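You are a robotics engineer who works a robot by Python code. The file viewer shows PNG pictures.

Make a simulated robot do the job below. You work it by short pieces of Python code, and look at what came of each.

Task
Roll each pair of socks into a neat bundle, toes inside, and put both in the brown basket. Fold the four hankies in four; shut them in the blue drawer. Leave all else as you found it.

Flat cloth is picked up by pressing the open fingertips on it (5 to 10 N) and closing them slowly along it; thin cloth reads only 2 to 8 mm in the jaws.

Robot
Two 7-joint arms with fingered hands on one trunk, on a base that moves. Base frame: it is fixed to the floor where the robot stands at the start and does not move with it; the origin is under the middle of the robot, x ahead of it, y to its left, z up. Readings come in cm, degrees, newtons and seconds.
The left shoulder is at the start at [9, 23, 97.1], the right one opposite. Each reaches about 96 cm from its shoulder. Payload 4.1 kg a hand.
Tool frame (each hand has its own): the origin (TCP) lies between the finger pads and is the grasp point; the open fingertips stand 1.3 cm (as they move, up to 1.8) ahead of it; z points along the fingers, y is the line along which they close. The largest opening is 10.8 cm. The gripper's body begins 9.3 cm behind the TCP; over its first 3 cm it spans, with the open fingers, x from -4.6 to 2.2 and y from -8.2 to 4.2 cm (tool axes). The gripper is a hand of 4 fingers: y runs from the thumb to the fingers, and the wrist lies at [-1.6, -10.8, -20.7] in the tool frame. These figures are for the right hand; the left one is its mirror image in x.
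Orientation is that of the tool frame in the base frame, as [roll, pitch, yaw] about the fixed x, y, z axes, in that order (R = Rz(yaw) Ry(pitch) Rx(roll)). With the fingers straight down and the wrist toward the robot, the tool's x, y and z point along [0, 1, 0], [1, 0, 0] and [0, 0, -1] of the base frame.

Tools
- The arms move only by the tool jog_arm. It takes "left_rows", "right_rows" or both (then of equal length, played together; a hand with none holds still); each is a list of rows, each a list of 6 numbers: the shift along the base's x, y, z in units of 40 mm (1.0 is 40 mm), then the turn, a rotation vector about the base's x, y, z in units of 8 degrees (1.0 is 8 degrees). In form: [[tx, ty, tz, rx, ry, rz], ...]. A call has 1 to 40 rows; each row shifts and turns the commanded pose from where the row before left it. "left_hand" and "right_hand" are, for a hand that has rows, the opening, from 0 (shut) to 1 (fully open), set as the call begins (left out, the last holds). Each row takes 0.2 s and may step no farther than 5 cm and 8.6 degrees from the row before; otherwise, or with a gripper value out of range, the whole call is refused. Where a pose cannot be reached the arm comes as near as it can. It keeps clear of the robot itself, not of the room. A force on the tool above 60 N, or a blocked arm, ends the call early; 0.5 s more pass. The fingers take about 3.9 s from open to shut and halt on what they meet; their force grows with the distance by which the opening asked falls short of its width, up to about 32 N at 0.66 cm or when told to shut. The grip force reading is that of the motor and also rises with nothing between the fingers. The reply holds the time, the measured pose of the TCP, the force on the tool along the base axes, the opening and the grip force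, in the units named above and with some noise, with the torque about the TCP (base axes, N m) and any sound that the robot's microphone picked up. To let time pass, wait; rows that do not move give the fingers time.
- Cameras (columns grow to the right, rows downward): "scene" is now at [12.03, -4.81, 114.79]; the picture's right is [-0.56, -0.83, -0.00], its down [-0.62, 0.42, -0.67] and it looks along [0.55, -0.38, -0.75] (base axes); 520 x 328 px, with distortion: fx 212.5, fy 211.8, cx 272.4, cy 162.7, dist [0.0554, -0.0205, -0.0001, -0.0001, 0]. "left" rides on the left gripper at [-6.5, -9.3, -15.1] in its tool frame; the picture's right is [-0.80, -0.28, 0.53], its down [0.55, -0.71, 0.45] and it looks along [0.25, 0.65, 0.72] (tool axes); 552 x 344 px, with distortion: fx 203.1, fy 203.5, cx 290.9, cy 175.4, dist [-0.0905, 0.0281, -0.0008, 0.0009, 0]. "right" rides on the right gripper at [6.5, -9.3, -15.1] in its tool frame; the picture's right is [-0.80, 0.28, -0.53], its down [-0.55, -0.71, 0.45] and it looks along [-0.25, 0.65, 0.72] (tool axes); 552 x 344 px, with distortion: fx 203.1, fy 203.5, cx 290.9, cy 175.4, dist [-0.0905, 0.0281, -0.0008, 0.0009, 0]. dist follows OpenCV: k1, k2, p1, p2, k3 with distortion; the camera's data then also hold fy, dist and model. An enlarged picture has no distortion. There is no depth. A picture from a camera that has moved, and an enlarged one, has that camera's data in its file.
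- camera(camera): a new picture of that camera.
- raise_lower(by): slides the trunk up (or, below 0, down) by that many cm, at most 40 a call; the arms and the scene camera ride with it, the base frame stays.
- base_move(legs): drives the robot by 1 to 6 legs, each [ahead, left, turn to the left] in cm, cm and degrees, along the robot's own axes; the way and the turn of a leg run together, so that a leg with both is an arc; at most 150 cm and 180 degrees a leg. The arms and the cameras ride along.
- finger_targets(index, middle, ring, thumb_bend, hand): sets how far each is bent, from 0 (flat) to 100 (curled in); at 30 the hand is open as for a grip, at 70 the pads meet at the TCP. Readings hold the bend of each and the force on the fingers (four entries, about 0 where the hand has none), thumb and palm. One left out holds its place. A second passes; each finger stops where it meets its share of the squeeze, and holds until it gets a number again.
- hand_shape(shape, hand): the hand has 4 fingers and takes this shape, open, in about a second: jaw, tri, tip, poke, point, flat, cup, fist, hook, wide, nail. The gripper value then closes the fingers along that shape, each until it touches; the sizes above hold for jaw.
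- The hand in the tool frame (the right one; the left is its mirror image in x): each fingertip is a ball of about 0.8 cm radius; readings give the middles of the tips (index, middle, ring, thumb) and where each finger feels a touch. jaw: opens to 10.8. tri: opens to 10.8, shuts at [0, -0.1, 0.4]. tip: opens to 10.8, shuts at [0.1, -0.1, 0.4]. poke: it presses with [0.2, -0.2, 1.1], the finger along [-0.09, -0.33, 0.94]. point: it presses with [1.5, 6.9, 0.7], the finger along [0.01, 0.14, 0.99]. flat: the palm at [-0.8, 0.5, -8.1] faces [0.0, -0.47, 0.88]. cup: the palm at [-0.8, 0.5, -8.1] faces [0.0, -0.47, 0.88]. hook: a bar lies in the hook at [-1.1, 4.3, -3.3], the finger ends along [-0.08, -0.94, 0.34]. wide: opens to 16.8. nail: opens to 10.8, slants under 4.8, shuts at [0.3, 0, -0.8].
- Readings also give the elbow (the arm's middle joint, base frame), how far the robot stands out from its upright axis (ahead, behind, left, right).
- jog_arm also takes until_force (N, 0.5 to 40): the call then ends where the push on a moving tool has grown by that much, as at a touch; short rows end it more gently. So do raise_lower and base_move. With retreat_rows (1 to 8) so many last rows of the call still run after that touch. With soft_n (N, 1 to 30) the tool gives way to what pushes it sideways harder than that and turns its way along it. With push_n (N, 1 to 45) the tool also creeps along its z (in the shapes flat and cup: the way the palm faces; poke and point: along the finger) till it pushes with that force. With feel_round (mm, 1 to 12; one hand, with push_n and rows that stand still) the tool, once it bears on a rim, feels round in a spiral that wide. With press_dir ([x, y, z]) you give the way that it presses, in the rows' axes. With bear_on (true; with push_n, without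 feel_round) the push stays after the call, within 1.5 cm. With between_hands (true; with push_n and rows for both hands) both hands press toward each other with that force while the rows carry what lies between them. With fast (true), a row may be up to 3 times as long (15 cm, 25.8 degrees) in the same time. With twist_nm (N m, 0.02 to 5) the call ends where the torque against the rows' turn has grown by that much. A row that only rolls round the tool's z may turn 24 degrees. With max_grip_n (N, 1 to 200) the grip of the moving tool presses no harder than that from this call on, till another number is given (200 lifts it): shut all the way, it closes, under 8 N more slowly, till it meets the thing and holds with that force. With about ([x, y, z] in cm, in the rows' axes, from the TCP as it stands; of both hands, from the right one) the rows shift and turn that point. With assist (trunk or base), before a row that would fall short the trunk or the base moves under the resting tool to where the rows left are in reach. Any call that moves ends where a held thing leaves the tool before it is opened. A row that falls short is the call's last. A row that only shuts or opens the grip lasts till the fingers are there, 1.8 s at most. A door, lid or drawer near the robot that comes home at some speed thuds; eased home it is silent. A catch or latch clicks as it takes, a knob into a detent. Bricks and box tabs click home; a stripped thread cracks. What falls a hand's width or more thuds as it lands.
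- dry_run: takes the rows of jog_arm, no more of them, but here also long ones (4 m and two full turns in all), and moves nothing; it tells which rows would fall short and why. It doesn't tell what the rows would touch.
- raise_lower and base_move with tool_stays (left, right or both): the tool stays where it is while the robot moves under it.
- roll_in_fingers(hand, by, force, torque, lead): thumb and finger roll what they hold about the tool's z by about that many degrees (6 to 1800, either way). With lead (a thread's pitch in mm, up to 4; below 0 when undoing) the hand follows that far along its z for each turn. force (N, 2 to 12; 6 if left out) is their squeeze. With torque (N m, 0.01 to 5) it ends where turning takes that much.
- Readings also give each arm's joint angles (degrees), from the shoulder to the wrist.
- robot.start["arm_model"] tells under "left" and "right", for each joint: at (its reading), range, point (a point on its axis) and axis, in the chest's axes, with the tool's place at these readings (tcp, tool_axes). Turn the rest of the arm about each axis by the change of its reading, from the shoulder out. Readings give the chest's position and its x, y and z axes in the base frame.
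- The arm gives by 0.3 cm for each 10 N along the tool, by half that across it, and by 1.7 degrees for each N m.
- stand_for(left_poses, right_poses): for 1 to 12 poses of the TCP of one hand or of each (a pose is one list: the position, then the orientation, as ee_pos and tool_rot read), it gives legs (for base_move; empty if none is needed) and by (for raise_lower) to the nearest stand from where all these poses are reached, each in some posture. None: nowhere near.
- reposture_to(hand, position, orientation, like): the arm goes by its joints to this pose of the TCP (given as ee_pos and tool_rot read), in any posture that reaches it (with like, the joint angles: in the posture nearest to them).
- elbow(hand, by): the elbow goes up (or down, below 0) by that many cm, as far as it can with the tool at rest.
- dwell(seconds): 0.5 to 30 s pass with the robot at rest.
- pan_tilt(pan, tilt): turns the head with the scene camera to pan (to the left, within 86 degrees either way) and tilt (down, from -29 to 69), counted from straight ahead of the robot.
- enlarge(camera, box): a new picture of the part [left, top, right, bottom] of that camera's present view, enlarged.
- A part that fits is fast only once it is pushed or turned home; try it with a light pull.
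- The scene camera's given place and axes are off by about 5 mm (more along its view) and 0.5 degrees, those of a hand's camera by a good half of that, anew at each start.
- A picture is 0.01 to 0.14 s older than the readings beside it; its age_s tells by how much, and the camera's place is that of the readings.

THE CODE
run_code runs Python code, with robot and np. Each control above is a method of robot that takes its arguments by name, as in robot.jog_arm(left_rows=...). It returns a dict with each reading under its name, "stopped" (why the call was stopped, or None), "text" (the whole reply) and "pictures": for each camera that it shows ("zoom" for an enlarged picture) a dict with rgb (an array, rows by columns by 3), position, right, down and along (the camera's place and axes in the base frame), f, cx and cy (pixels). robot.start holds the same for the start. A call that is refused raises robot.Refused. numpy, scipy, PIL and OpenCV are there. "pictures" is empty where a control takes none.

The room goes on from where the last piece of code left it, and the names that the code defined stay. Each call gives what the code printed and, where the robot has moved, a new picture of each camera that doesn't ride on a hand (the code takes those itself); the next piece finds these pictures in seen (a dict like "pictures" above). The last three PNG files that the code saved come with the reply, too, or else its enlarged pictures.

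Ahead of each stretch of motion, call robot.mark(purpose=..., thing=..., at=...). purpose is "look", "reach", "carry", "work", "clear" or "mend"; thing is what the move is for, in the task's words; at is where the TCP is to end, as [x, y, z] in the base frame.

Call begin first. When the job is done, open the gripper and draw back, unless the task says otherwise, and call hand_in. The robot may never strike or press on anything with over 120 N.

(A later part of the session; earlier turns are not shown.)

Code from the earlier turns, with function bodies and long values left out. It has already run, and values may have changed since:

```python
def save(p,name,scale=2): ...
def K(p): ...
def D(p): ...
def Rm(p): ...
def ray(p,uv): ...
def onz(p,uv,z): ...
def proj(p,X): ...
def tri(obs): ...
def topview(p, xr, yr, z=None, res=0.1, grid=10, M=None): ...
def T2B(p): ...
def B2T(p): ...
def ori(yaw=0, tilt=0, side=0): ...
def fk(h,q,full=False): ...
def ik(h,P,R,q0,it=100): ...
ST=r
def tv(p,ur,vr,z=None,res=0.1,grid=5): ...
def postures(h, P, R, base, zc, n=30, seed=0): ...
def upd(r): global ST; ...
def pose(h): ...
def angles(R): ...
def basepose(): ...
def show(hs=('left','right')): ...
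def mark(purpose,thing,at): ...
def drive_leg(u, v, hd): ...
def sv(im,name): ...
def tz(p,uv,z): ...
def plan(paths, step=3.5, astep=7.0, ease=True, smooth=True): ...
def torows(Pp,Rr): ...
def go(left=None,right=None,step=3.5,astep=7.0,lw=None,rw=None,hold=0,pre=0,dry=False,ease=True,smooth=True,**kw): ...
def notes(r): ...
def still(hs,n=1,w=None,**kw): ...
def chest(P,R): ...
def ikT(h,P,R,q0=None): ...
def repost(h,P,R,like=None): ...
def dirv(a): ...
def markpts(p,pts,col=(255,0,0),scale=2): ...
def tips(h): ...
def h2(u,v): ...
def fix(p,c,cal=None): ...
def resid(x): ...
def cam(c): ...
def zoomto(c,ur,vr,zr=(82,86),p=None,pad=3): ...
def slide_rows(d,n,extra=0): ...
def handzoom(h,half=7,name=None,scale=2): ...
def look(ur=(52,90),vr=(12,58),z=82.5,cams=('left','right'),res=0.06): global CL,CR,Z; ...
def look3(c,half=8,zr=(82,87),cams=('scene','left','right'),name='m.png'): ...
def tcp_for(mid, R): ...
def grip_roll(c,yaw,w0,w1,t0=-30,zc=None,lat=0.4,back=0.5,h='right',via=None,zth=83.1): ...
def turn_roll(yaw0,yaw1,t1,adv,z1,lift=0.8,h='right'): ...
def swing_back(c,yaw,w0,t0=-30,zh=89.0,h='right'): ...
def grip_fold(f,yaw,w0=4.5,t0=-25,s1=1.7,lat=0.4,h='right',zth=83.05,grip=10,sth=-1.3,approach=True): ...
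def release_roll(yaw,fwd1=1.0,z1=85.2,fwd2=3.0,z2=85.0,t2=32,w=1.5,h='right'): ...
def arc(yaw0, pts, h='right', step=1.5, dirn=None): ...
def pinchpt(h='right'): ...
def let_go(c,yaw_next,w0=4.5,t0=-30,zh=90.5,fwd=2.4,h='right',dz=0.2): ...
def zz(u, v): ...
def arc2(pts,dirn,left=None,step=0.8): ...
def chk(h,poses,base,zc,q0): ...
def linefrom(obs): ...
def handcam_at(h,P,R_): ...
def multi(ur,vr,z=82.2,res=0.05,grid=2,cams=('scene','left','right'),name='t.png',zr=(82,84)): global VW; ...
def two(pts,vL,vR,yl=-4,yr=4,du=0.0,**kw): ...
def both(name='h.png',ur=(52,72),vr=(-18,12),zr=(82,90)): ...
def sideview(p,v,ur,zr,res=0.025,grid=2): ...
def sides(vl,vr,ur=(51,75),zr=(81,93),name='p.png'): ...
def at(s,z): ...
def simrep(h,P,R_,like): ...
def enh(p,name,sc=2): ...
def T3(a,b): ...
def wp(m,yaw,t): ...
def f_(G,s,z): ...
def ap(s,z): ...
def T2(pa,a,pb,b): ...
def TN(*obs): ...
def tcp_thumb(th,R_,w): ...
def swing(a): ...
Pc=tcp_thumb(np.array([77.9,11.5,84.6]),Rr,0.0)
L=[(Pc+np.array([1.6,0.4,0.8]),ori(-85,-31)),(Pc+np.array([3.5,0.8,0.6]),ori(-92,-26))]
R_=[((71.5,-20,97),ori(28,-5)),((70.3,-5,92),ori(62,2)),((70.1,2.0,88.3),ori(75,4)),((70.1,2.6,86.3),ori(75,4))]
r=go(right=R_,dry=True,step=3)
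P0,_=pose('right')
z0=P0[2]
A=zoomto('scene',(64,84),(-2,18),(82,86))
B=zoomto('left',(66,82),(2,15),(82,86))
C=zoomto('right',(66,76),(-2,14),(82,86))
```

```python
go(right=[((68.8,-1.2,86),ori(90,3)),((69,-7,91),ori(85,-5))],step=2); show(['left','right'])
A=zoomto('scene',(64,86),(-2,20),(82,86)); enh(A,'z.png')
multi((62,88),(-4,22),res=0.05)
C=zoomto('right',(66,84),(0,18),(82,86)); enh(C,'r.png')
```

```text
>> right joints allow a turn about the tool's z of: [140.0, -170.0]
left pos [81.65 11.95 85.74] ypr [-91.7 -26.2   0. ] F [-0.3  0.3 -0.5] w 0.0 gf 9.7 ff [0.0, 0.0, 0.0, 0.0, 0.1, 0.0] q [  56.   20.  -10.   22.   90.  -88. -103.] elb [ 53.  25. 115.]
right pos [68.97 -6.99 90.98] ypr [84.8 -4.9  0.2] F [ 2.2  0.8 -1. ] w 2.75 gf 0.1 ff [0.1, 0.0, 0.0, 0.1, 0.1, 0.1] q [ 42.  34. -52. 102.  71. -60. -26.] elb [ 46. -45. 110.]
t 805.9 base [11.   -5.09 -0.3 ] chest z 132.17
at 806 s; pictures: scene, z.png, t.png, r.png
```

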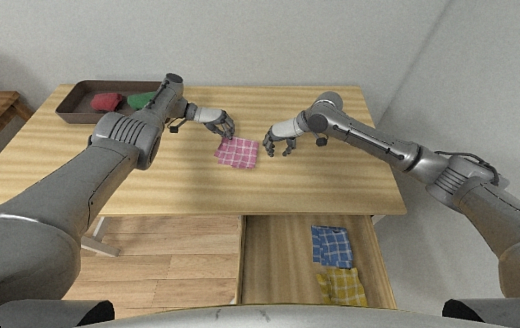

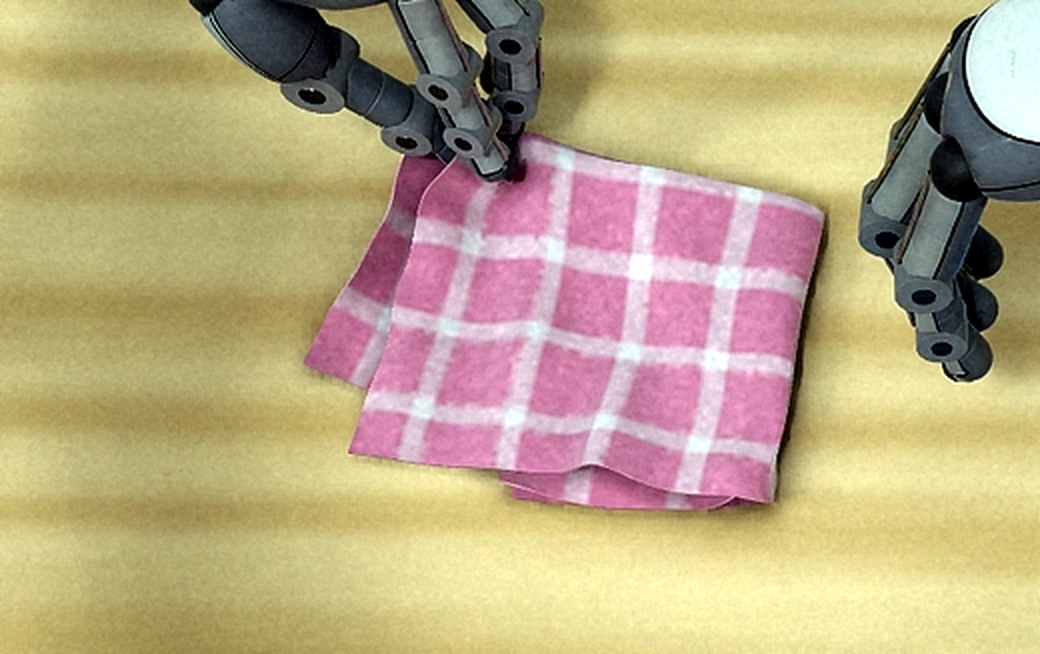

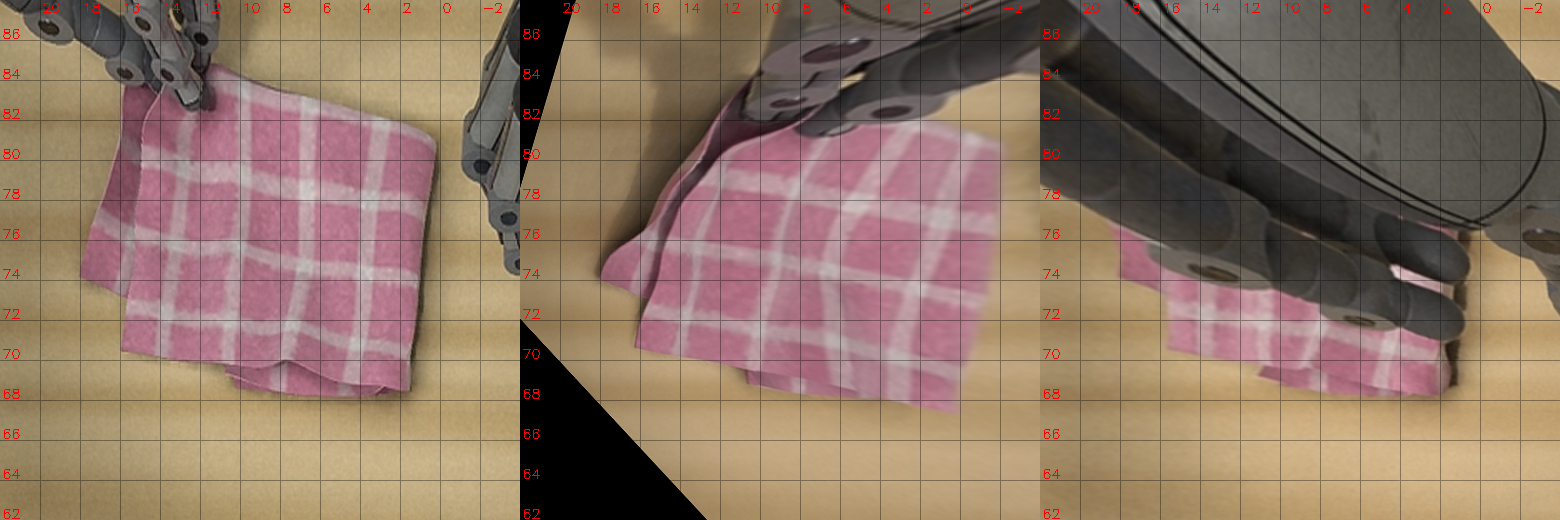

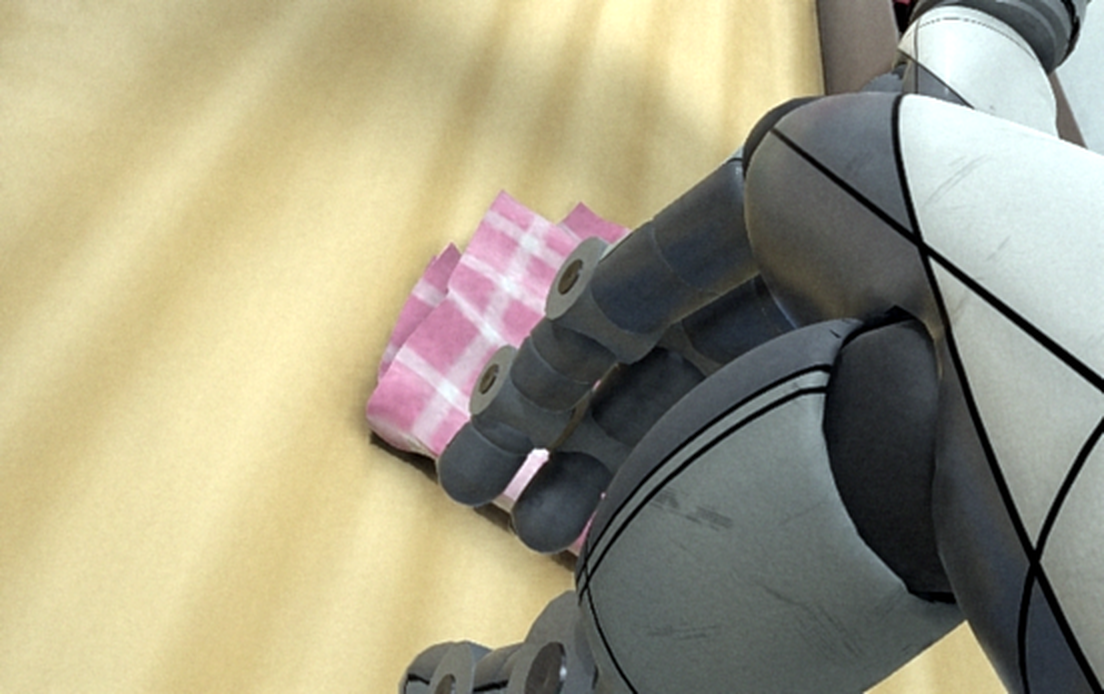

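```python
poses=[((72,5,93),ori(80,0)),((76,15,83.5),ori(78,0)),((74,8,96),ori(82,-8)),((66,2,108),ori(88,-10)),((52,-10,108),ori(90,-15)),((43,-17,100),ori(90,-10)),((43,-17,92),ori(90,-5)),((43,-10,88),ori(90,0)),((43,-2,80),ori(90,0)),((43,-9,78),ori(90,-15)),((43,-14,70.7),ori(90,-28)),((43,-19,70.5),ori(90,-22))]
q0=ST.get('right_joint_angles',None) if isinstance(ST,dict) else None
print([k for k in ST.keys()])
```

```text
['stopped', 'text', 'time_s', 'left_ee_pos', 'left_tool_rot', 'left_wrist_force', 'left_ft_torque', 'left_gripper_width', 'left_gripper_force', 'left_shape', 'left_bend', 'left_finger forces', 'left_fingertips', 'left_joint angles', 'left_elbow', 'right_ee_pos', 'right_tool_rot', 'right_wrist_force', 'right_ft_torque', 'right_gripper_width', 'right_gripper_force', 'right_shape', 'right_bend', 'right_finger forces', 'right_fingertips', 'right_joint angles', 'right_elbow', "right joints allow a turn about the tool's z of", 'trunk travel left (down, up)', 'robot x, y, heading', 'stands out', 'chest position', 'chest axes', 'head pan, tilt', 'pictures']
at 806 s; pictures: none, as the robot has not moved
```

```python
chk('right',poses,basepose(),132.17,ST['right_joint angles'])
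p=cam('scene')
D=zoomto('scene',(20,52),(-41,7),(67.7,70)); sv(tv(D,(18,54),(-42,8),z=68,res=0.06,grid=2),'t.png')
```

```text
r [72  5 93] [80.  0.  0.] q [ 53.  18. -57.  88.  63. -62. -13.] e 0.0 elb [ 51. -33. 112.] wr [ 72.  -6. 114.]
r [76.  15.  83.5] [78.  0.  0.] q [ 60.  -4. -60.  46.  68. -48. -30.] e 0.0 elb [ 50. -18. 113.] wr [ 75.   4. 104.]
r [74  8 96] [82. -8.  0.] q [ 54.  16. -53.  84.  68. -57. -20.] e 0.0 elb [ 52. -32. 113.] wr [ 74.  -6. 115.]
r [ 66   2 108] [ 88. -10.   0.] q [ 54.  29. -46. 112.  75. -68. -11.] e 0.0 elb [ 51. -41. 115.] wr [ 67. -12. 127.]
r [ 52 -10 108] [ 90. -15.   0.] q [ 34.  49. -37. 142.  79. -63.  -9.] e 0.0 elb [ 39. -55. 113.] wr [ 54. -26. 125.]
r [ 43 -17 100] [ 90. -10.   0.] q [  8.  54. -31. 143.  71. -68. -20.] e 8.5 elb [ 25. -59. 109.] wr [ 48. -34. 115.]
r [ 43 -17  92] [90. -5.  0.] q [  5.  47. -39. 143.  59. -70. -25.] e 1.5 elb [ 23. -56. 105.] wr [ 45. -30. 111.]
r [ 43 -10  88] [90.  0.  0.] q [  9.  34. -52. 138.  43. -77. -19.] e 0.0 elb [ 26. -48. 100.] wr [ 45. -21. 109.]
r [43 -2 80] [90.  0.  0.] q [  9.  22. -60. 121.  33. -70. -22.] e 0.0 elb [ 25. -41.  97.] wr [ 45. -13. 101.]
r [43 -9 78] [ 90. -15.   0.] q [  4.  38. -53. 121.  56. -48. -42.] e 0.0 elb [ 22. -50. 101.] wr [ 45. -25.  95.]
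r [ 43.  -14.   70.7] [ 90. -28.   0.] q [  5.  42. -52. 102. 103. -39. -88.] e 0.0 elb [ 23. -53. 103.] wr [ 45. -33.  84.]
r [ 43.  -19.   70.5] [ 90. -22.   0.] q [  6.  48. -53. 104.  99. -37. -83.] e 0.0 elb [ 23. -55. 105.] wr [ 45. -37.  86.]
Traceback (most recent call last):
  File "code202", line 3, in <module>
    D=zoomto('scene',(20,52),(-41,7),(67.7,70)); sv(tv(D,(18,54),(-42,8),z=68,res=0.06,grid=2),'t.png')
                                                    ~~^^^^^^^^^^^^^^^^^^^^^^^^^^^^^^^^^^^^^^^^
  File "code5", line 36, in tv
    def tv(p,ur,vr,z=None,res=0.1,grid=5): return topview(p,ur,vr,z,res,grid,M=T2B)
                                                  ~~~~~~~^^^^^^^^^^^^^^^^^^^^^^^^^^
  File "code3", line 11, in topview
    uv=proj(p,pts).reshape(X.shape+(2,)).astype(np.float32)
       ~~~~^^^^^^^
  File "code2", line 23, in proj
    k1,k2,p1,p2,k3=D(p); r2=x*x+y*y
                   ~^^^
TypeError: 'dict' object is not callable
at 806 s; pictures: 1495_zoom.png
```

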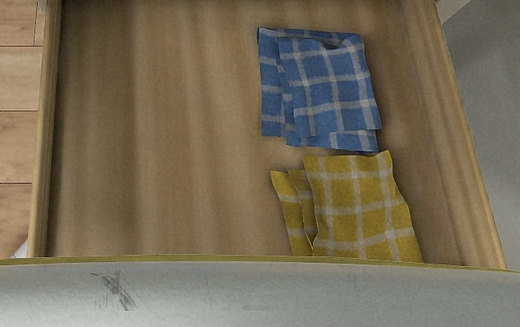

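```python
def D(p): 
    d=p.get('dist',None)
    return np.zeros(5) if d is None else np.array(d,float)
import types
G_=globals(); used=set()
for k,f in list(G_.items()):
    if isinstance(f,types.FunctionType):
        used|={n for n in f.__code__.co_names if n in G_ and len(n)<=3}
print(sorted(used))
DZ=zoomto('scene',(20,52),(-41,7),(67.7,70)); sv(tv(DZ,(22,54),(-42,8),z=68,res=0.05,grid=2),'t.png')
```

```text
['AM', 'B2T', 'CAL', 'CL', 'CR', 'D', 'G0', 'G1', 'K', 'LOG', 'OBS', 'P0', 'R0', 'RT', 'Rm', 'Rot', 'S1', 'ST', 'T2B', 'TH', 'UP', 'VW', 'Z', 'ZT', 'cam', 'cs', 'cv2', 'd', 'fix', 'fk', 'go', 'h2', 'ik', 'ikT', 'np', 'onz', 'ori', 'pl', 'ps', 'ray', 'sv', 'tri', 'tv', 'upd']
at 806 s; pictures: t.png
```

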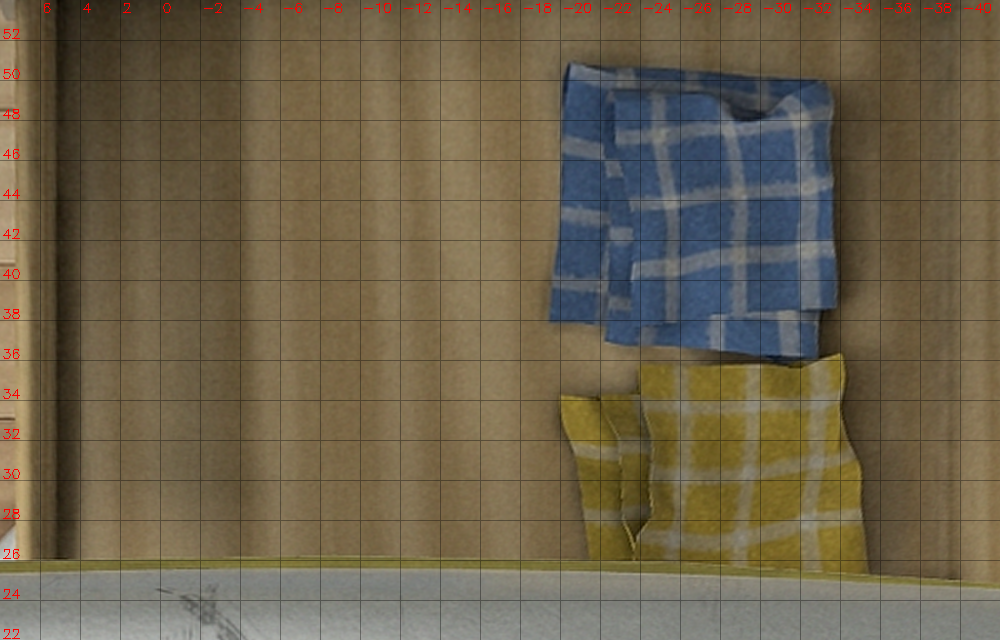

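```python
print(ST['trunk travel left (down, up)'])
poses=[((76,15,83.5),ori(78,0)),((74,8,96),ori(82,-8)),((68,3,107),ori(86,-10)),((55,-2,107),ori(90,-10)),((46,-4,105),ori(90,-10)),((43,-7,100),ori(90,-10)),((43,-12,95),ori(90,-8)),((43,-14,92),ori(90,-5)),((43,-8,89),ori(90,0)),((43,1,80),ori(90,0)),((43,-6,78),ori(90,-15)),((43,-11,70.7),ori(90,-30)),((43,-17,70.5),ori(90,-22))]
for zc in (132.17,138):
    chk('right',poses,basepose(),zc,ST['right_joint angles']); print()
print([ (j['range']) for j in robot.start['arm_model']['right']['joints']] if 'joints' in robot.start['arm_model']['right'] else robot.start['arm_model']['right'].keys())
```

```text
[-82.9, 11.1]
r [76.  15.  83.5] [78.  0.  0.] q [ 59.  -4. -59.  46.  67. -48. -30.] e 0.0 elb [ 50. -18. 113.] wr [ 75.   4. 104.]
r [74  8 96] [82. -8.  0.] q [ 54.  16. -52.  84.  68. -58. -20.] e 0.0 elb [ 51. -32. 112.] wr [ 74.  -6. 115.]
r [ 68   3 107] [ 86. -10.   0.] q [ 54.  27. -46. 108.  73. -67. -11.] e 0.0 elb [ 51. -39. 115.] wr [ 69. -11. 126.]
r [ 55  -2 107] [ 90. -10.   0.] q [ 44.  36. -46. 134.  69. -70.  -2.] e 0.0 elb [ 46. -46. 112.] wr [ 57. -16. 126.]
r [ 46  -4 105] [ 90. -10.   0.] q [ 32.  35. -47. 143.  58. -76.   3.] e 4.3 elb [ 40. -47. 106.] wr [ 50. -18. 122.]
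r [ 43  -7 100] [ 90. -10.   0.] q [ 17.  36. -46. 143.  54. -78.  -7.] e 6.1 elb [ 31. -49. 102.] wr [ 47. -21. 116.]
r [ 43 -12  95] [90. -8.  0.] q [  9.  40. -41. 143.  56. -75. -19.] e 3.4 elb [ 26. -52. 103.] wr [ 46. -26. 112.]
r [ 43 -14  92] [90. -5.  0.] q [  6.  41. -41. 143.  54. -75. -23.] e 1.0 elb [ 24. -52. 103.] wr [ 45. -27. 111.]
r [43 -8 89] [90.  0.  0.] q [ 10.  30. -52. 138.  41. -81. -18.] e 0.0 elb [ 27. -46.  99.] wr [ 45. -19. 110.]
r [43  1 80] [90.  0.  0.] q [ 10.  18. -61. 119.  31. -72. -21.] e 0.0 elb [ 26. -38.  96.] wr [ 45. -10. 101.]
r [43 -6 78] [ 90. -15.   0.] q [  4.  33. -54. 120.  52. -50. -39.] e 0.0 elb [ 22. -48.  99.] wr [ 45. -22.  95.]
r [ 43.  -11.   70.7] [ 90. -30.   0.] q [  6.  39. -53. 101. 103. -38. -88.] e 0.0 elb [ 24. -51. 101.] wr [ 45. -31.  83.]
r [ 43.  -17.   70.5] [ 90. -22.   0.] q [  7.  46. -55. 105.  96. -35. -79.] e 0.0 elb [ 24. -55. 104.] wr [ 45. -35.  86.]

r [76.  15.  83.5] [78.  0.  0.] q [ 64. -13. -68.  21.  91. -39. -49.] e 0.6 elb [ 49. -11. 121.] wr [ 75.   4. 104.]
r [74  8 96] [82. -8.  0.] q [ 62.  20. -73.  79.  80. -38. -20.] e 0.0 elb [ 54. -33. 123.] wr [ 74.  -6. 115.]
r [ 68   3 107] [ 86. -10.   0.] q [ 64.  36. -70. 106.  78. -43.  -9.] e 0.0 elb [ 53. -42. 127.] wr [ 69. -11. 126.]
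r [ 55  -2 107] [ 90. -10.   0.] q [ 55.  46. -72. 131.  63. -44.   3.] e 0.0 elb [ 49. -50. 126.] wr [ 57. -16. 126.]
r [ 46  -4 105] [ 90. -10.   0.] q [ 45.  48. -75. 143.  46. -49.  12.] e 0.1 elb [ 44. -52. 121.] wr [ 48. -18. 123.]
r [ 43  -7 100] [ 90. -10.   0.] q [ 36.  52. -79. 143.  38. -45.   7.] e 0.0 elb [ 39. -55. 119.] wr [ 45. -21. 119.]
r [ 43 -12  95] [90. -8.  0.] q [ 33.  58. -82. 139.  39. -38.  -0.] e 0.0 elb [ 36. -58. 120.] wr [ 45. -26. 114.]
r [ 43 -14  92] [90. -5.  0.] q [ 32.  58. -83. 136.  39. -38.  -3.] e 0.0 elb [ 35. -58. 120.] wr [ 45. -27. 112.]
r [43 -8 89] [90.  0.  0.] q [ 32.  45. -84. 130.  33. -49.   3.] e 0.0 elb [ 38. -52. 114.] wr [ 45. -19. 110.]
r [43  1 80] [90.  0.  0.] q [ 29.  27. -86. 110.  29. -46.   2.] e 0.0 elb [ 37. -42. 108.] wr [ 45. -10. 101.]
r [43 -6 78] [ 90. -15.   0.] q [ 27.  41. -90. 108.  37. -16. -11.] e 0.0 elb [ 35. -50. 111.] wr [ 45. -22.  95.]
r [ 43.  -11.   70.7] [ 90. -30.   0.] q [  38.   37. -118.   84.   48.   32.  -13.] e 0.0 elb [ 40. -48. 113.] wr [ 45. -31.  83.]
r [ 43.  -17.   70.5] [ 90. -22.   0.] q [  39.   43. -117.   89.   48.   24.  -15.] e 0.0 elb [ 40. -51. 115.] wr [ 45. -35.  86.]

dict_keys(['at', 'range', 'point', 'axis', 'slides', 'tcp', 'tool_axes'])
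at 806 s; pictures: none, as the robot has not moved
```

```python
go(left=[((81.7,11.7,85.2),ori(-92,-27))],step=0.4)
mark('clear','pink hankie',(72,33,97))
go(left=[((81.7,11.0,85.7),ori(-92,-27))],lw=2.2,step=0.3,hold=1)
L=[((81.5,14.5,85.7),ori(-91,-27)),((80.8,18,86.6),ori(-88,-26)),((78,25,92),ori(-72,-20)),((73,33,96),ori(-55,-16))]
r=go(left=L,dry=True,step=2.2)
if 'every row' in r['text']: go(left=L,step=2.2)
show(['left','right'])
A=zoomto('scene',(64,86),(-2,20),(82,86)); enh(A,'z.png')
multi((62,88),(-4,22),res=0.05)
B=zoomto('left',(66,84),(0,18),(82,86)); enh(B,'l.png')
```

```text
>> left hand out of reach, approached as far as the arm can: row 2 (row 2: the arm is stretched; short by 0.5 cm and 0.0 degrees)
  >> left joints allow a turn about the tool's z of: [0.0, 0.0]
  >> left joints allow a turn about the tool's z of: [0.0, 0.0]
14 rows; left hand would fall short: row 2 (row 2: the arm is stretched; short by 1.1 cm and 0.0 degrees; another posture of the arm reaches the last pose; with assist the robot looks for a place from which the rows are in reach)
left fingertips at the last pose, as now bent (base frame): [[78.8, 10.0, 96.4], [80.5, 10.6, 96.4], [82.0, 11.3, 96.8], [78.4, 13.9, 95.4]]
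left pos [81.47 11.26 85.71] ypr [-92.1 -26.8  -0.1] F [-0.6 -1.2 -0.4] w 2.35 gf 0.1 ff [0.0, 0.0, 0.0, 0.0, 0.0, 0.1] q [  57.   19.   -9.   19.   90.  -88. -105.] elb [ 54.  24. 116.]
right pos [68.99 -7.03 90.96] ypr [84.8 -4.9  0.2] F [ 1.5  0.9 -1.1] w 2.75 gf 0.1 ff [0.0, 0.0, 0.1, 0.1, 0.0, 0.1] q [ 42.  34. -52. 102.  71. -60. -26.] elb [ 46. -45. 110.]
t 808.4 base [11.   -5.09 -0.3 ] chest z 132.08
at 808 s; pictures: scene, z.png, t.png, l.png
```

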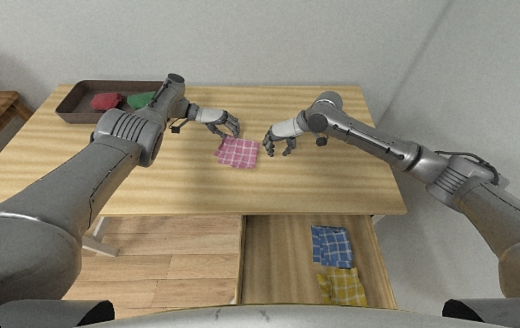

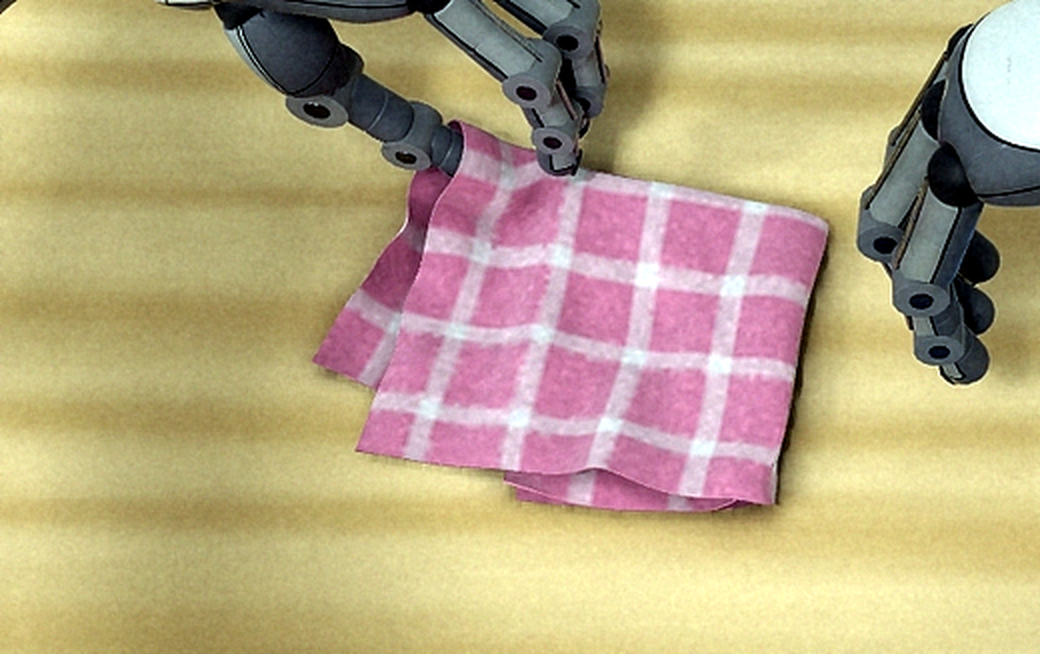

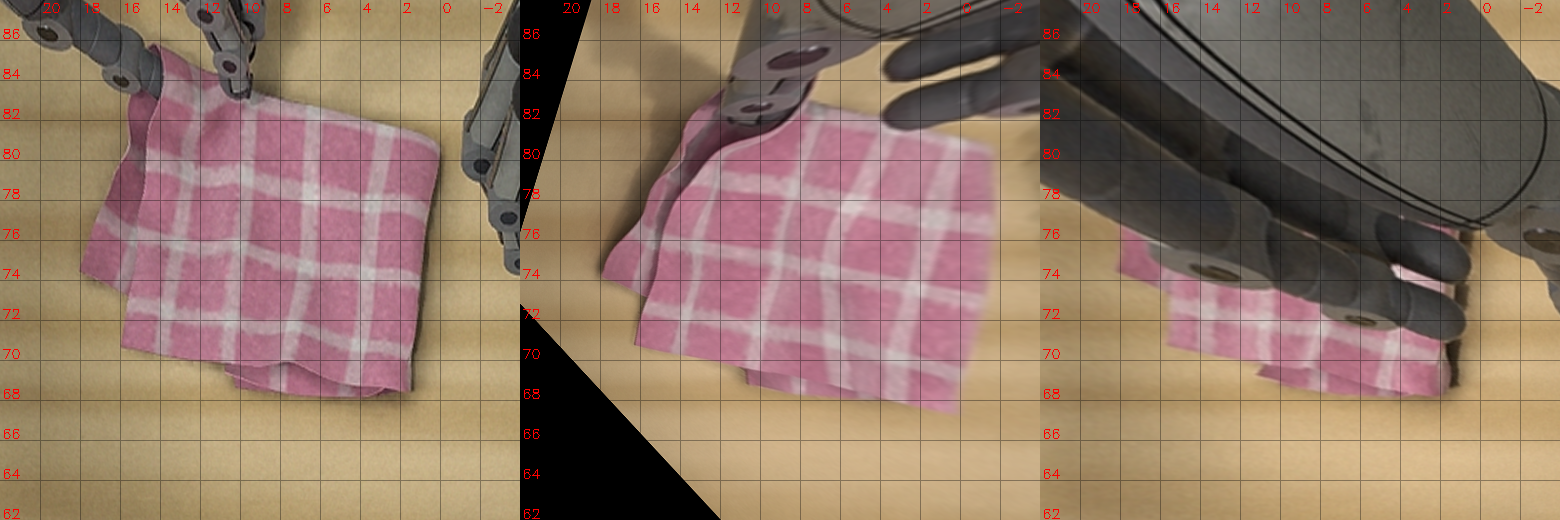

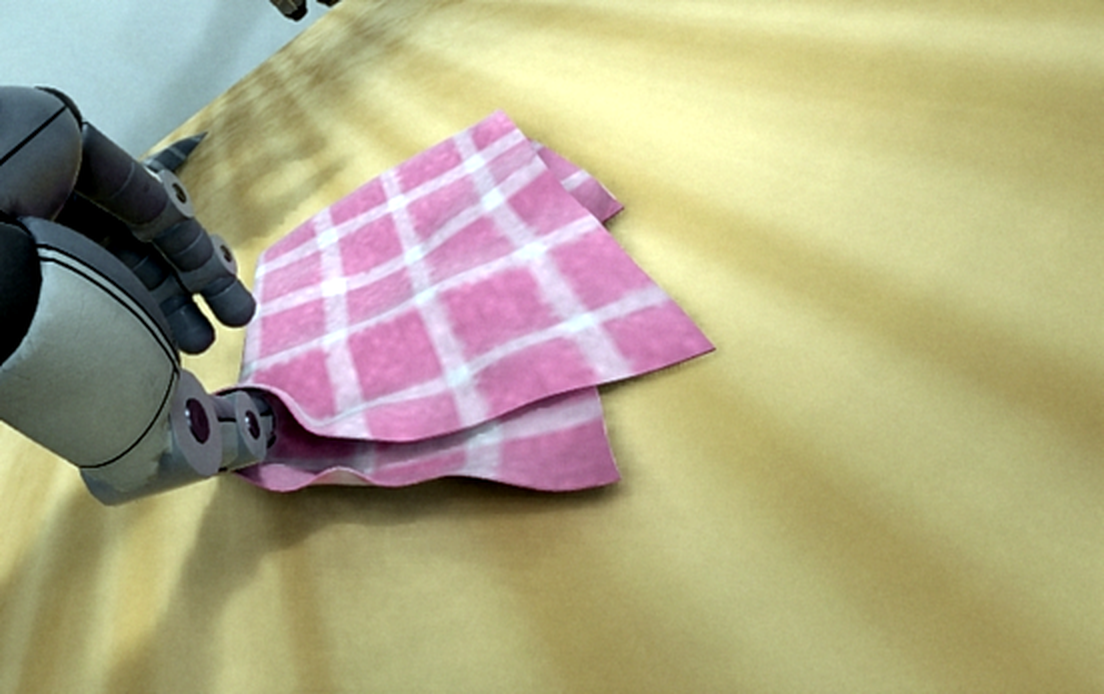

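```python
L=[((81.3,12.6,85.3),ori(-88,-25)),((81.0,15.3,85.3),ori(-84,-24)),((80.3,18.5,86.6),ori(-80,-23)),((77.5,25,91.5),ori(-68,-19)),((73,33,96),ori(-55,-16))]
r=go(left=L,dry=True,step=2.0)
if 'every row' in r['text']: go(left=L,step=2.0)
show(['left','right'])
A=zoomto('scene',(64,86),(-2,20),(82,86)); enh(A,'z.png')
multi((62,88),(-4,22),res=0.05)
B=zoomto('left',(66,84),(0,18),(82,86)); enh(B,'l.png')
```

```text
15 rows; every row is in reach
left fingertips at the last pose, as now bent (base frame): [[78.8, 10.1, 96.4], [80.5, 10.6, 96.4], [82.0, 11.3, 96.8], [78.4, 13.9, 95.4]]
  >> left joints allow a turn about the tool's z of: [150.0, -270.0]
left pos [72.75 33.02 96.19] ypr [-55.1 -15.8   0.3] F [-0.4 -3.9 -1. ] w 2.35 gf 0.1 ff [0.1, 0.0, 0.0, 0.1, 0.1, 0.1] q [ 16.  41.   5.  98.  80. -77. -45.] elb [ 31.  43. 106.]
right pos [69.   -6.96 90.96] ypr [84.8 -4.8  0.2] F [2.  1.  0.2] w 2.75 gf 0.1 ff [0.0, 0.0, 0.0, 0.0, 0.0, 0.0] q [ 42.  34. -52. 102.  72. -60. -26.] elb [ 46. -45. 110.]
t 811.8 base [11.   -5.09 -0.3 ] chest z 132.2
at 812 s; pictures: scene, z.png, t.png, l.png
```

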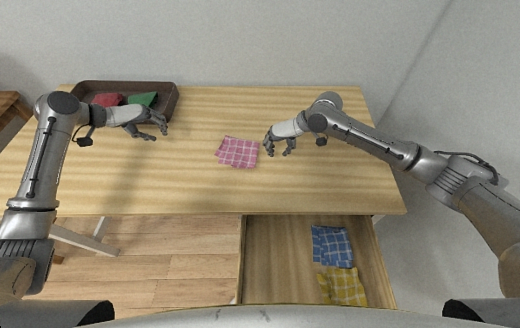

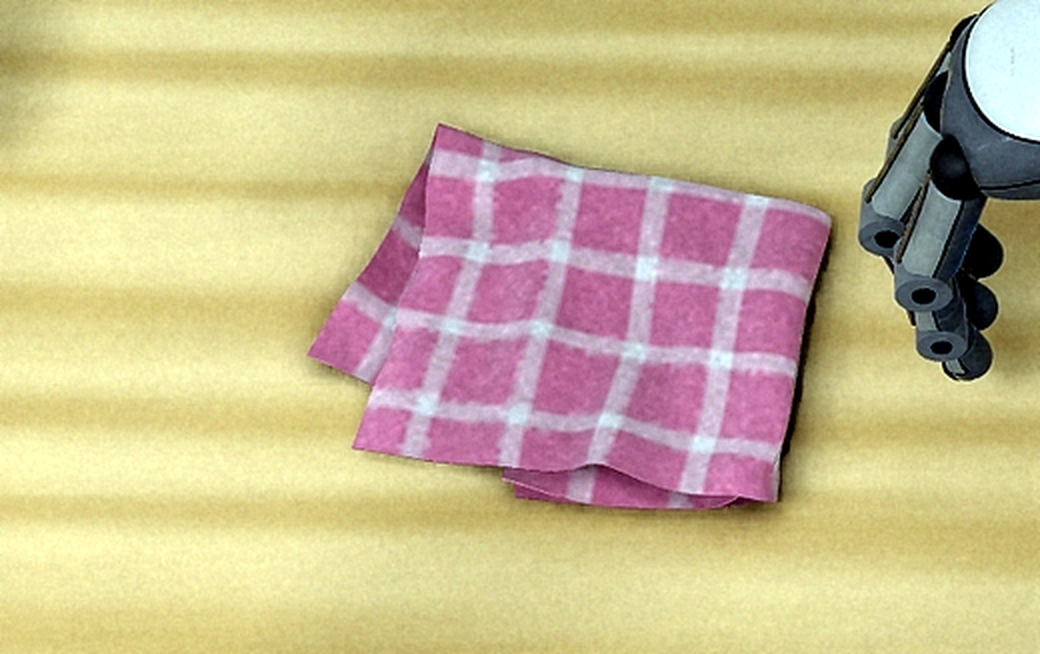

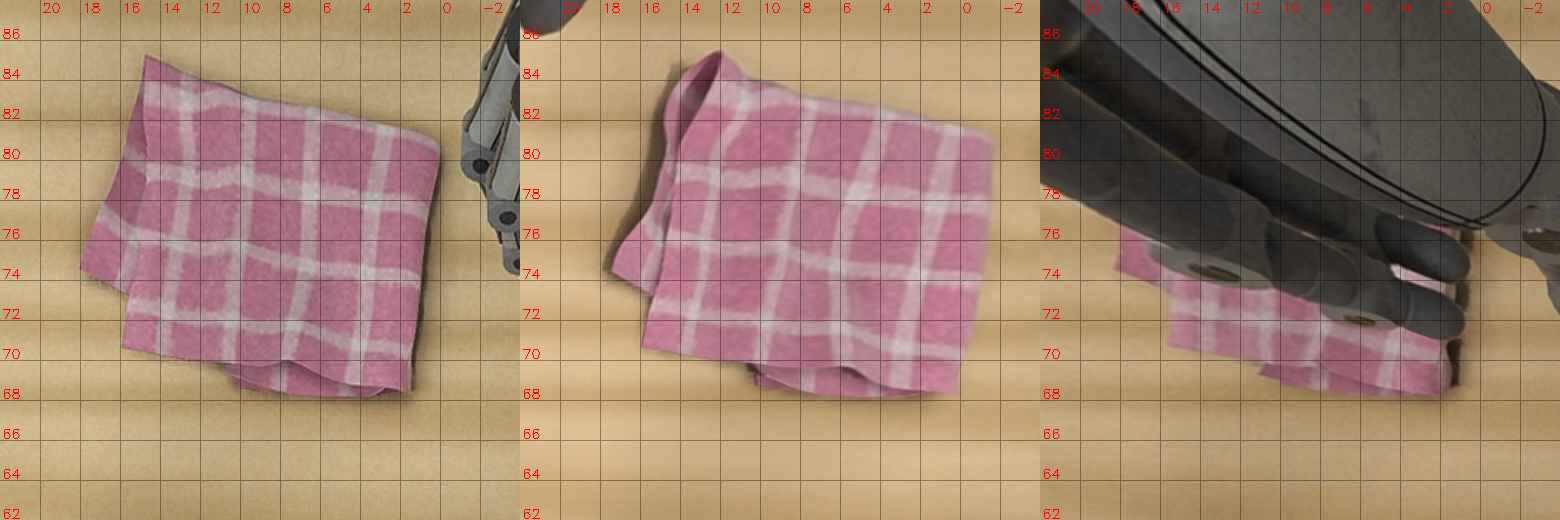

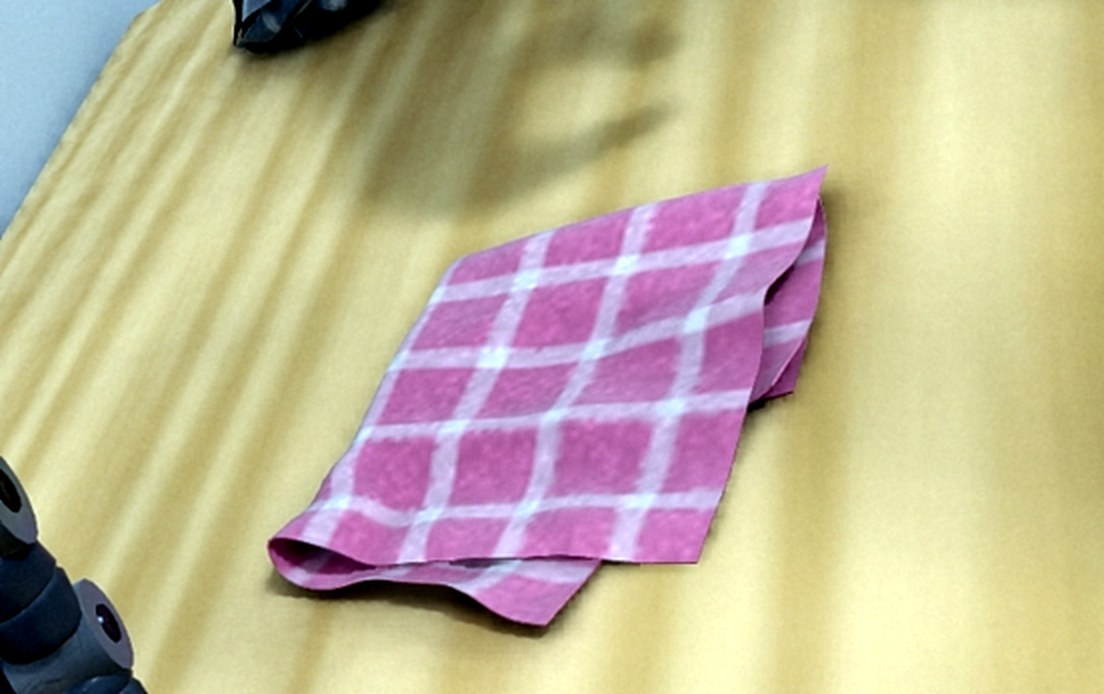

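```python
Rr=ori(-84,-34)
Pt=tcp_thumb(np.array([77.4,19.3,83.45]),Rr,3.6); print(Pt)
mark('reach','pink hankie',(77.6,12,85))
L=[((75,25,90),ori(-72,-27)),(Pt+np.array([0,1.5,0.8]),Rr),(Pt,Rr)]
r=go(left=L,dry=True,step=2)
r2=go(left=L+[(tcp_thumb(np.array([77.5,13,83.3]),Rr,3.6),Rr)],dry=True,step=2)
if 'every row' in r['text'] and 'every row' in r2['text']:
    go(left=L,step=2,lw=3.6); show(['left']); print(tips('left'))
    A=zoomto('scene',(64,86),(-2,20),(82,86)); enh(A,'z.png')
    multi((62,88),(-4,22),res=0.05,cams=('scene','left'))
    B=zoomto('left',(70,84),(10,19),(82,85)); enh(B,'l.png')
```

```text
[77.61 17.3  85.11]
12 rows; every row is in reach
left fingertips at the last pose, as now bent (base frame): [[78.3, -5.9, 85.9], [80.0, -6.2, 85.9], [81.7, -6.3, 86.2], [79.7, -2.9, 83.8]]
15 rows; every row is in reach
left fingertips at the last pose, as now bent (base frame): [[76.7, -12.0, 85.7], [78.4, -12.3, 85.7], [80.1, -12.4, 86.1], [78.1, -9.0, 83.6]]
  >> left joints allow a turn about the tool's z of: [10.0, -240.0]
left pos [77.51 17.23 85.15] ypr [-83.9 -34.3  -0. ] F [-0.2 -0.9 -0.7] w 3.7 gf 0.1 ff [0.0, 0.0, 0.1, 0.0, 0.0, 0.1] q [ 36.  25.  -2.  50.  96. -88. -92.] elb [ 44.  32. 107.]
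t 815.4 base [11.   -5.09 -0.3 ] chest z 132.19
[[77.07 14.85 86.28]
 [78.76 15.01 86.33]
 [80.44 15.4  86.58]
 [77.46 19.22 83.5 ]]
at 815 s; pictures: scene, z.png, t.png, l.png
```

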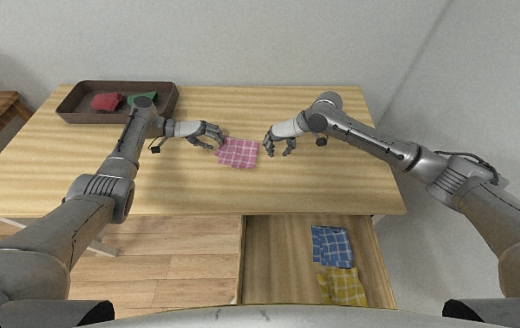

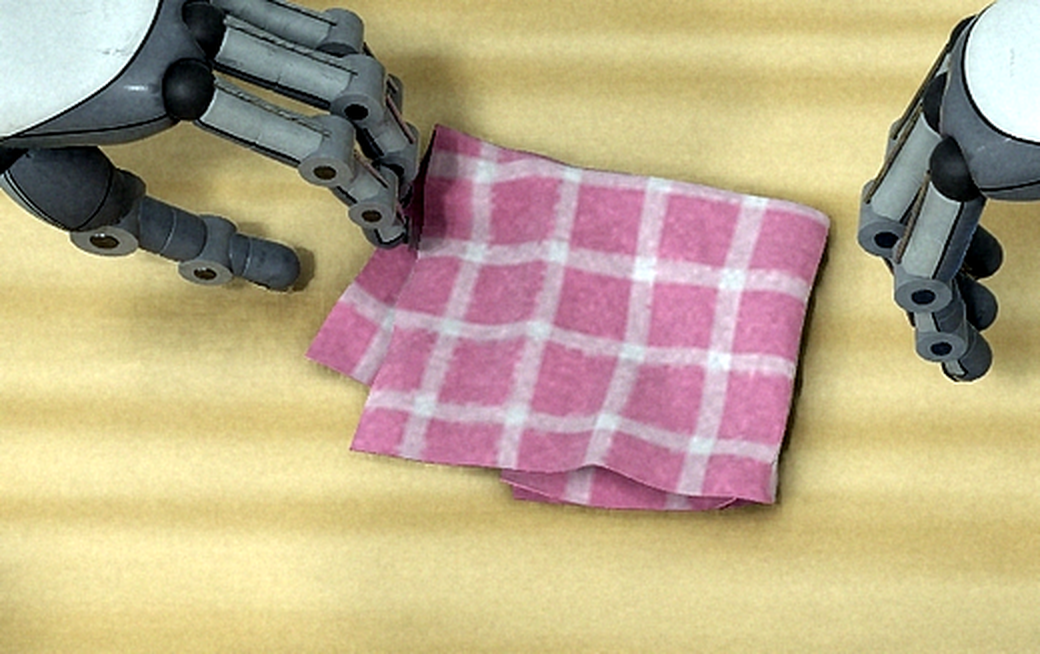

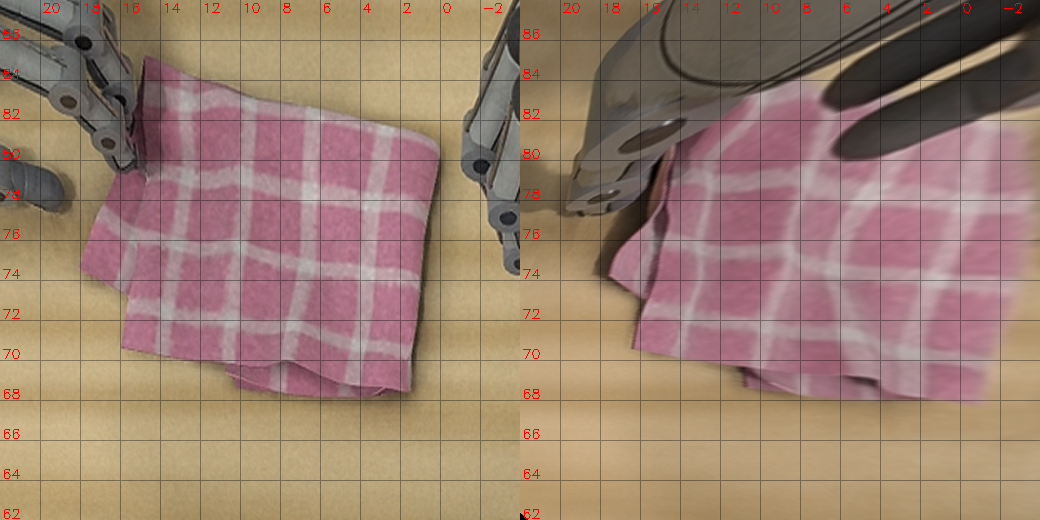

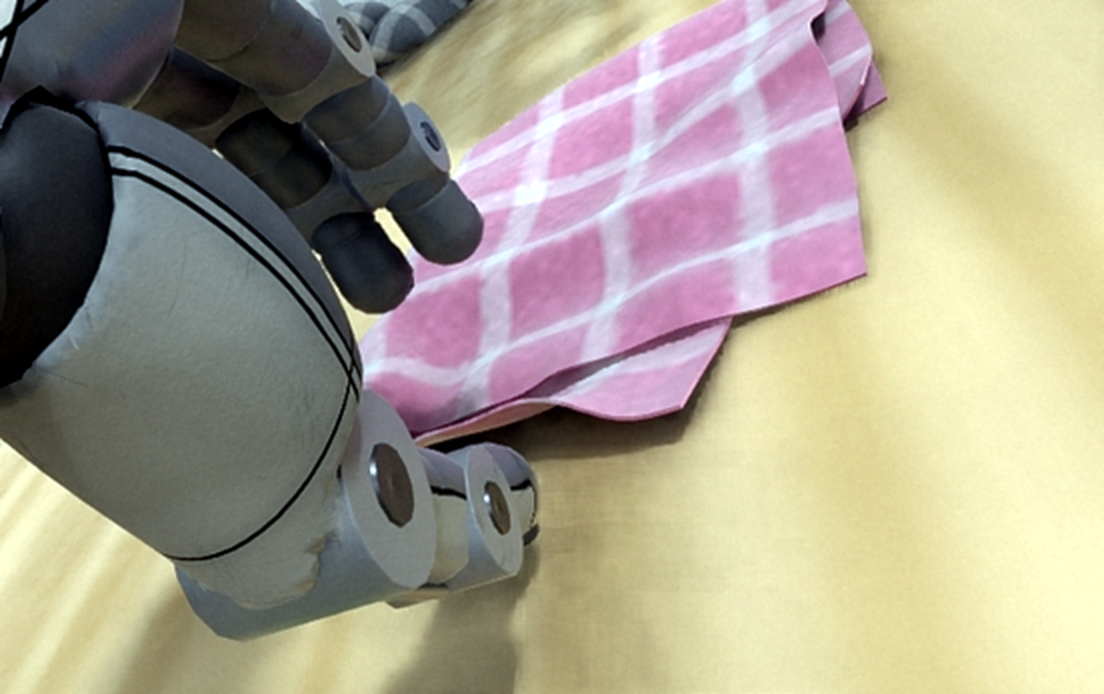

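```python
L=[(tcp_thumb(np.array([77.8,17.8,83.12]),Rr,3.6),Rr),(tcp_thumb(np.array([77.8,14.6,83.1]),Rr,3.6),Rr)]
go(left=L,step=0.8); show(['left']); print(tips('left'))
A=zoomto('scene',(64,86),(-2,20),(82,86)); enh(A,'z.png')
B=zoomto('left',(70,84),(8,17),(82,85)); enh(B,'l.png')
```

```text
>> left joints allow a turn about the tool's z of: [20.0, -240.0]
left pos [78.07 12.59 84.78] ypr [-83.9 -33.8   0. ] F [-0.3  0.3 -0.7] w 3.7 gf 0.0 ff [0.0, 0.0, 0.0, 0.0, 0.0, 0.1] q [ 36.  22.  -4.  54.  94. -84. -89.] elb [ 44.  30. 106.]
t 817.3 base [11.   -5.09 -0.3 ] chest z 132.2
[[77.63 10.2  85.89]
 [79.32 10.36 85.94]
 [81.   10.75 86.19]
 [78.02 14.6  83.15]]
at 817 s; pictures: scene, z.png, l.png
```

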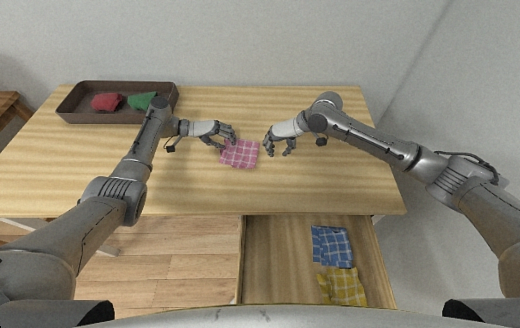

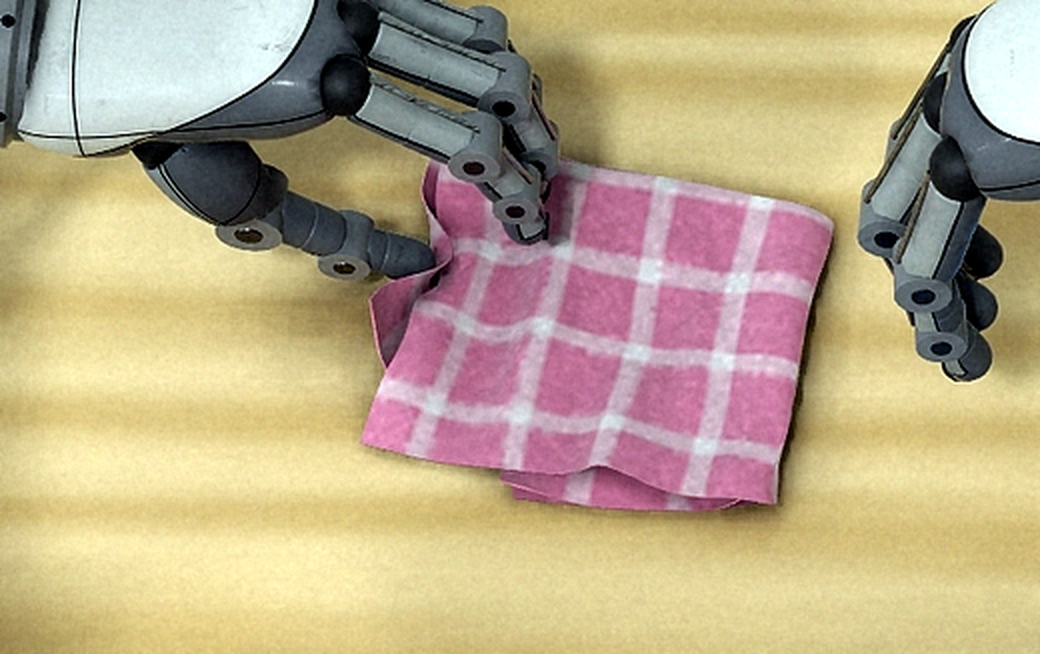

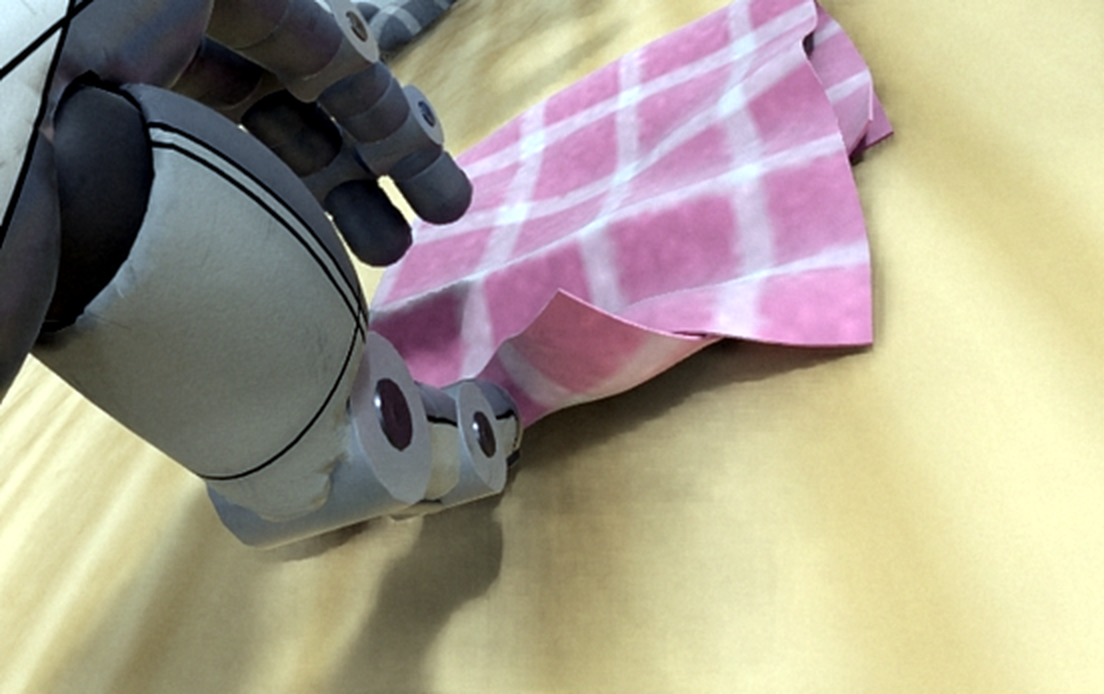

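```python
th=np.array([77.8,14.6,83.15])
L=[(tcp_thumb(th+[0,0,0.1],ori(-88,-20),3.3),ori(-88,-20)),(tcp_thumb(th+[-0.1,0,0.12],ori(-92,-6),3.3),ori(-92,-6))]
r=go(left=L,dry=True,step=1,astep=4)
if 'every row' in r['text']:
    go(left=L,step=1,astep=4,lw=3.2); show(['left']); print(tips('left'))
A=zoomto('scene',(64,86),(-2,20),(82,86)); enh(A,'z.png')
B=zoomto('left',(70,84),(8,17),(82,85)); enh(B,'l.png')
C=zoomto('right',(70,84),(8,17),(82,85)); enh(C,'r.png')
```

```text
9 rows; every row is in reach
left fingertips at the last pose, as now bent (base frame): [[76.5, -11.4, 83.6], [78.2, -12.0, 83.6], [79.8, -12.4, 84.0], [79.0, -6.8, 83.2]]
  >> left joints allow a turn about the tool's z of: [40.0, -130.0]
left pos [77.53 12.17 83.84] ypr [-92.   -6.1  -0.1] F [ 0.2 -0.5 -1.7] w 3.21 gf 0.0 ff [0.0, 0.0, 0.0, 0.0, 0.0, 0.0] q [ 38.  23. -19.  67.  74. -84. -73.] elb [ 45.  29. 106.]
t 819.4 base [11.   -5.09 -0.3 ] chest z 132.2
[[76.5   9.72 83.67]
 [78.43  9.73 83.65]
 [80.15  9.68 84.13]
 [77.81 14.64 83.22]]
at 819 s; pictures: scene, z.png, l.png, r.png
```

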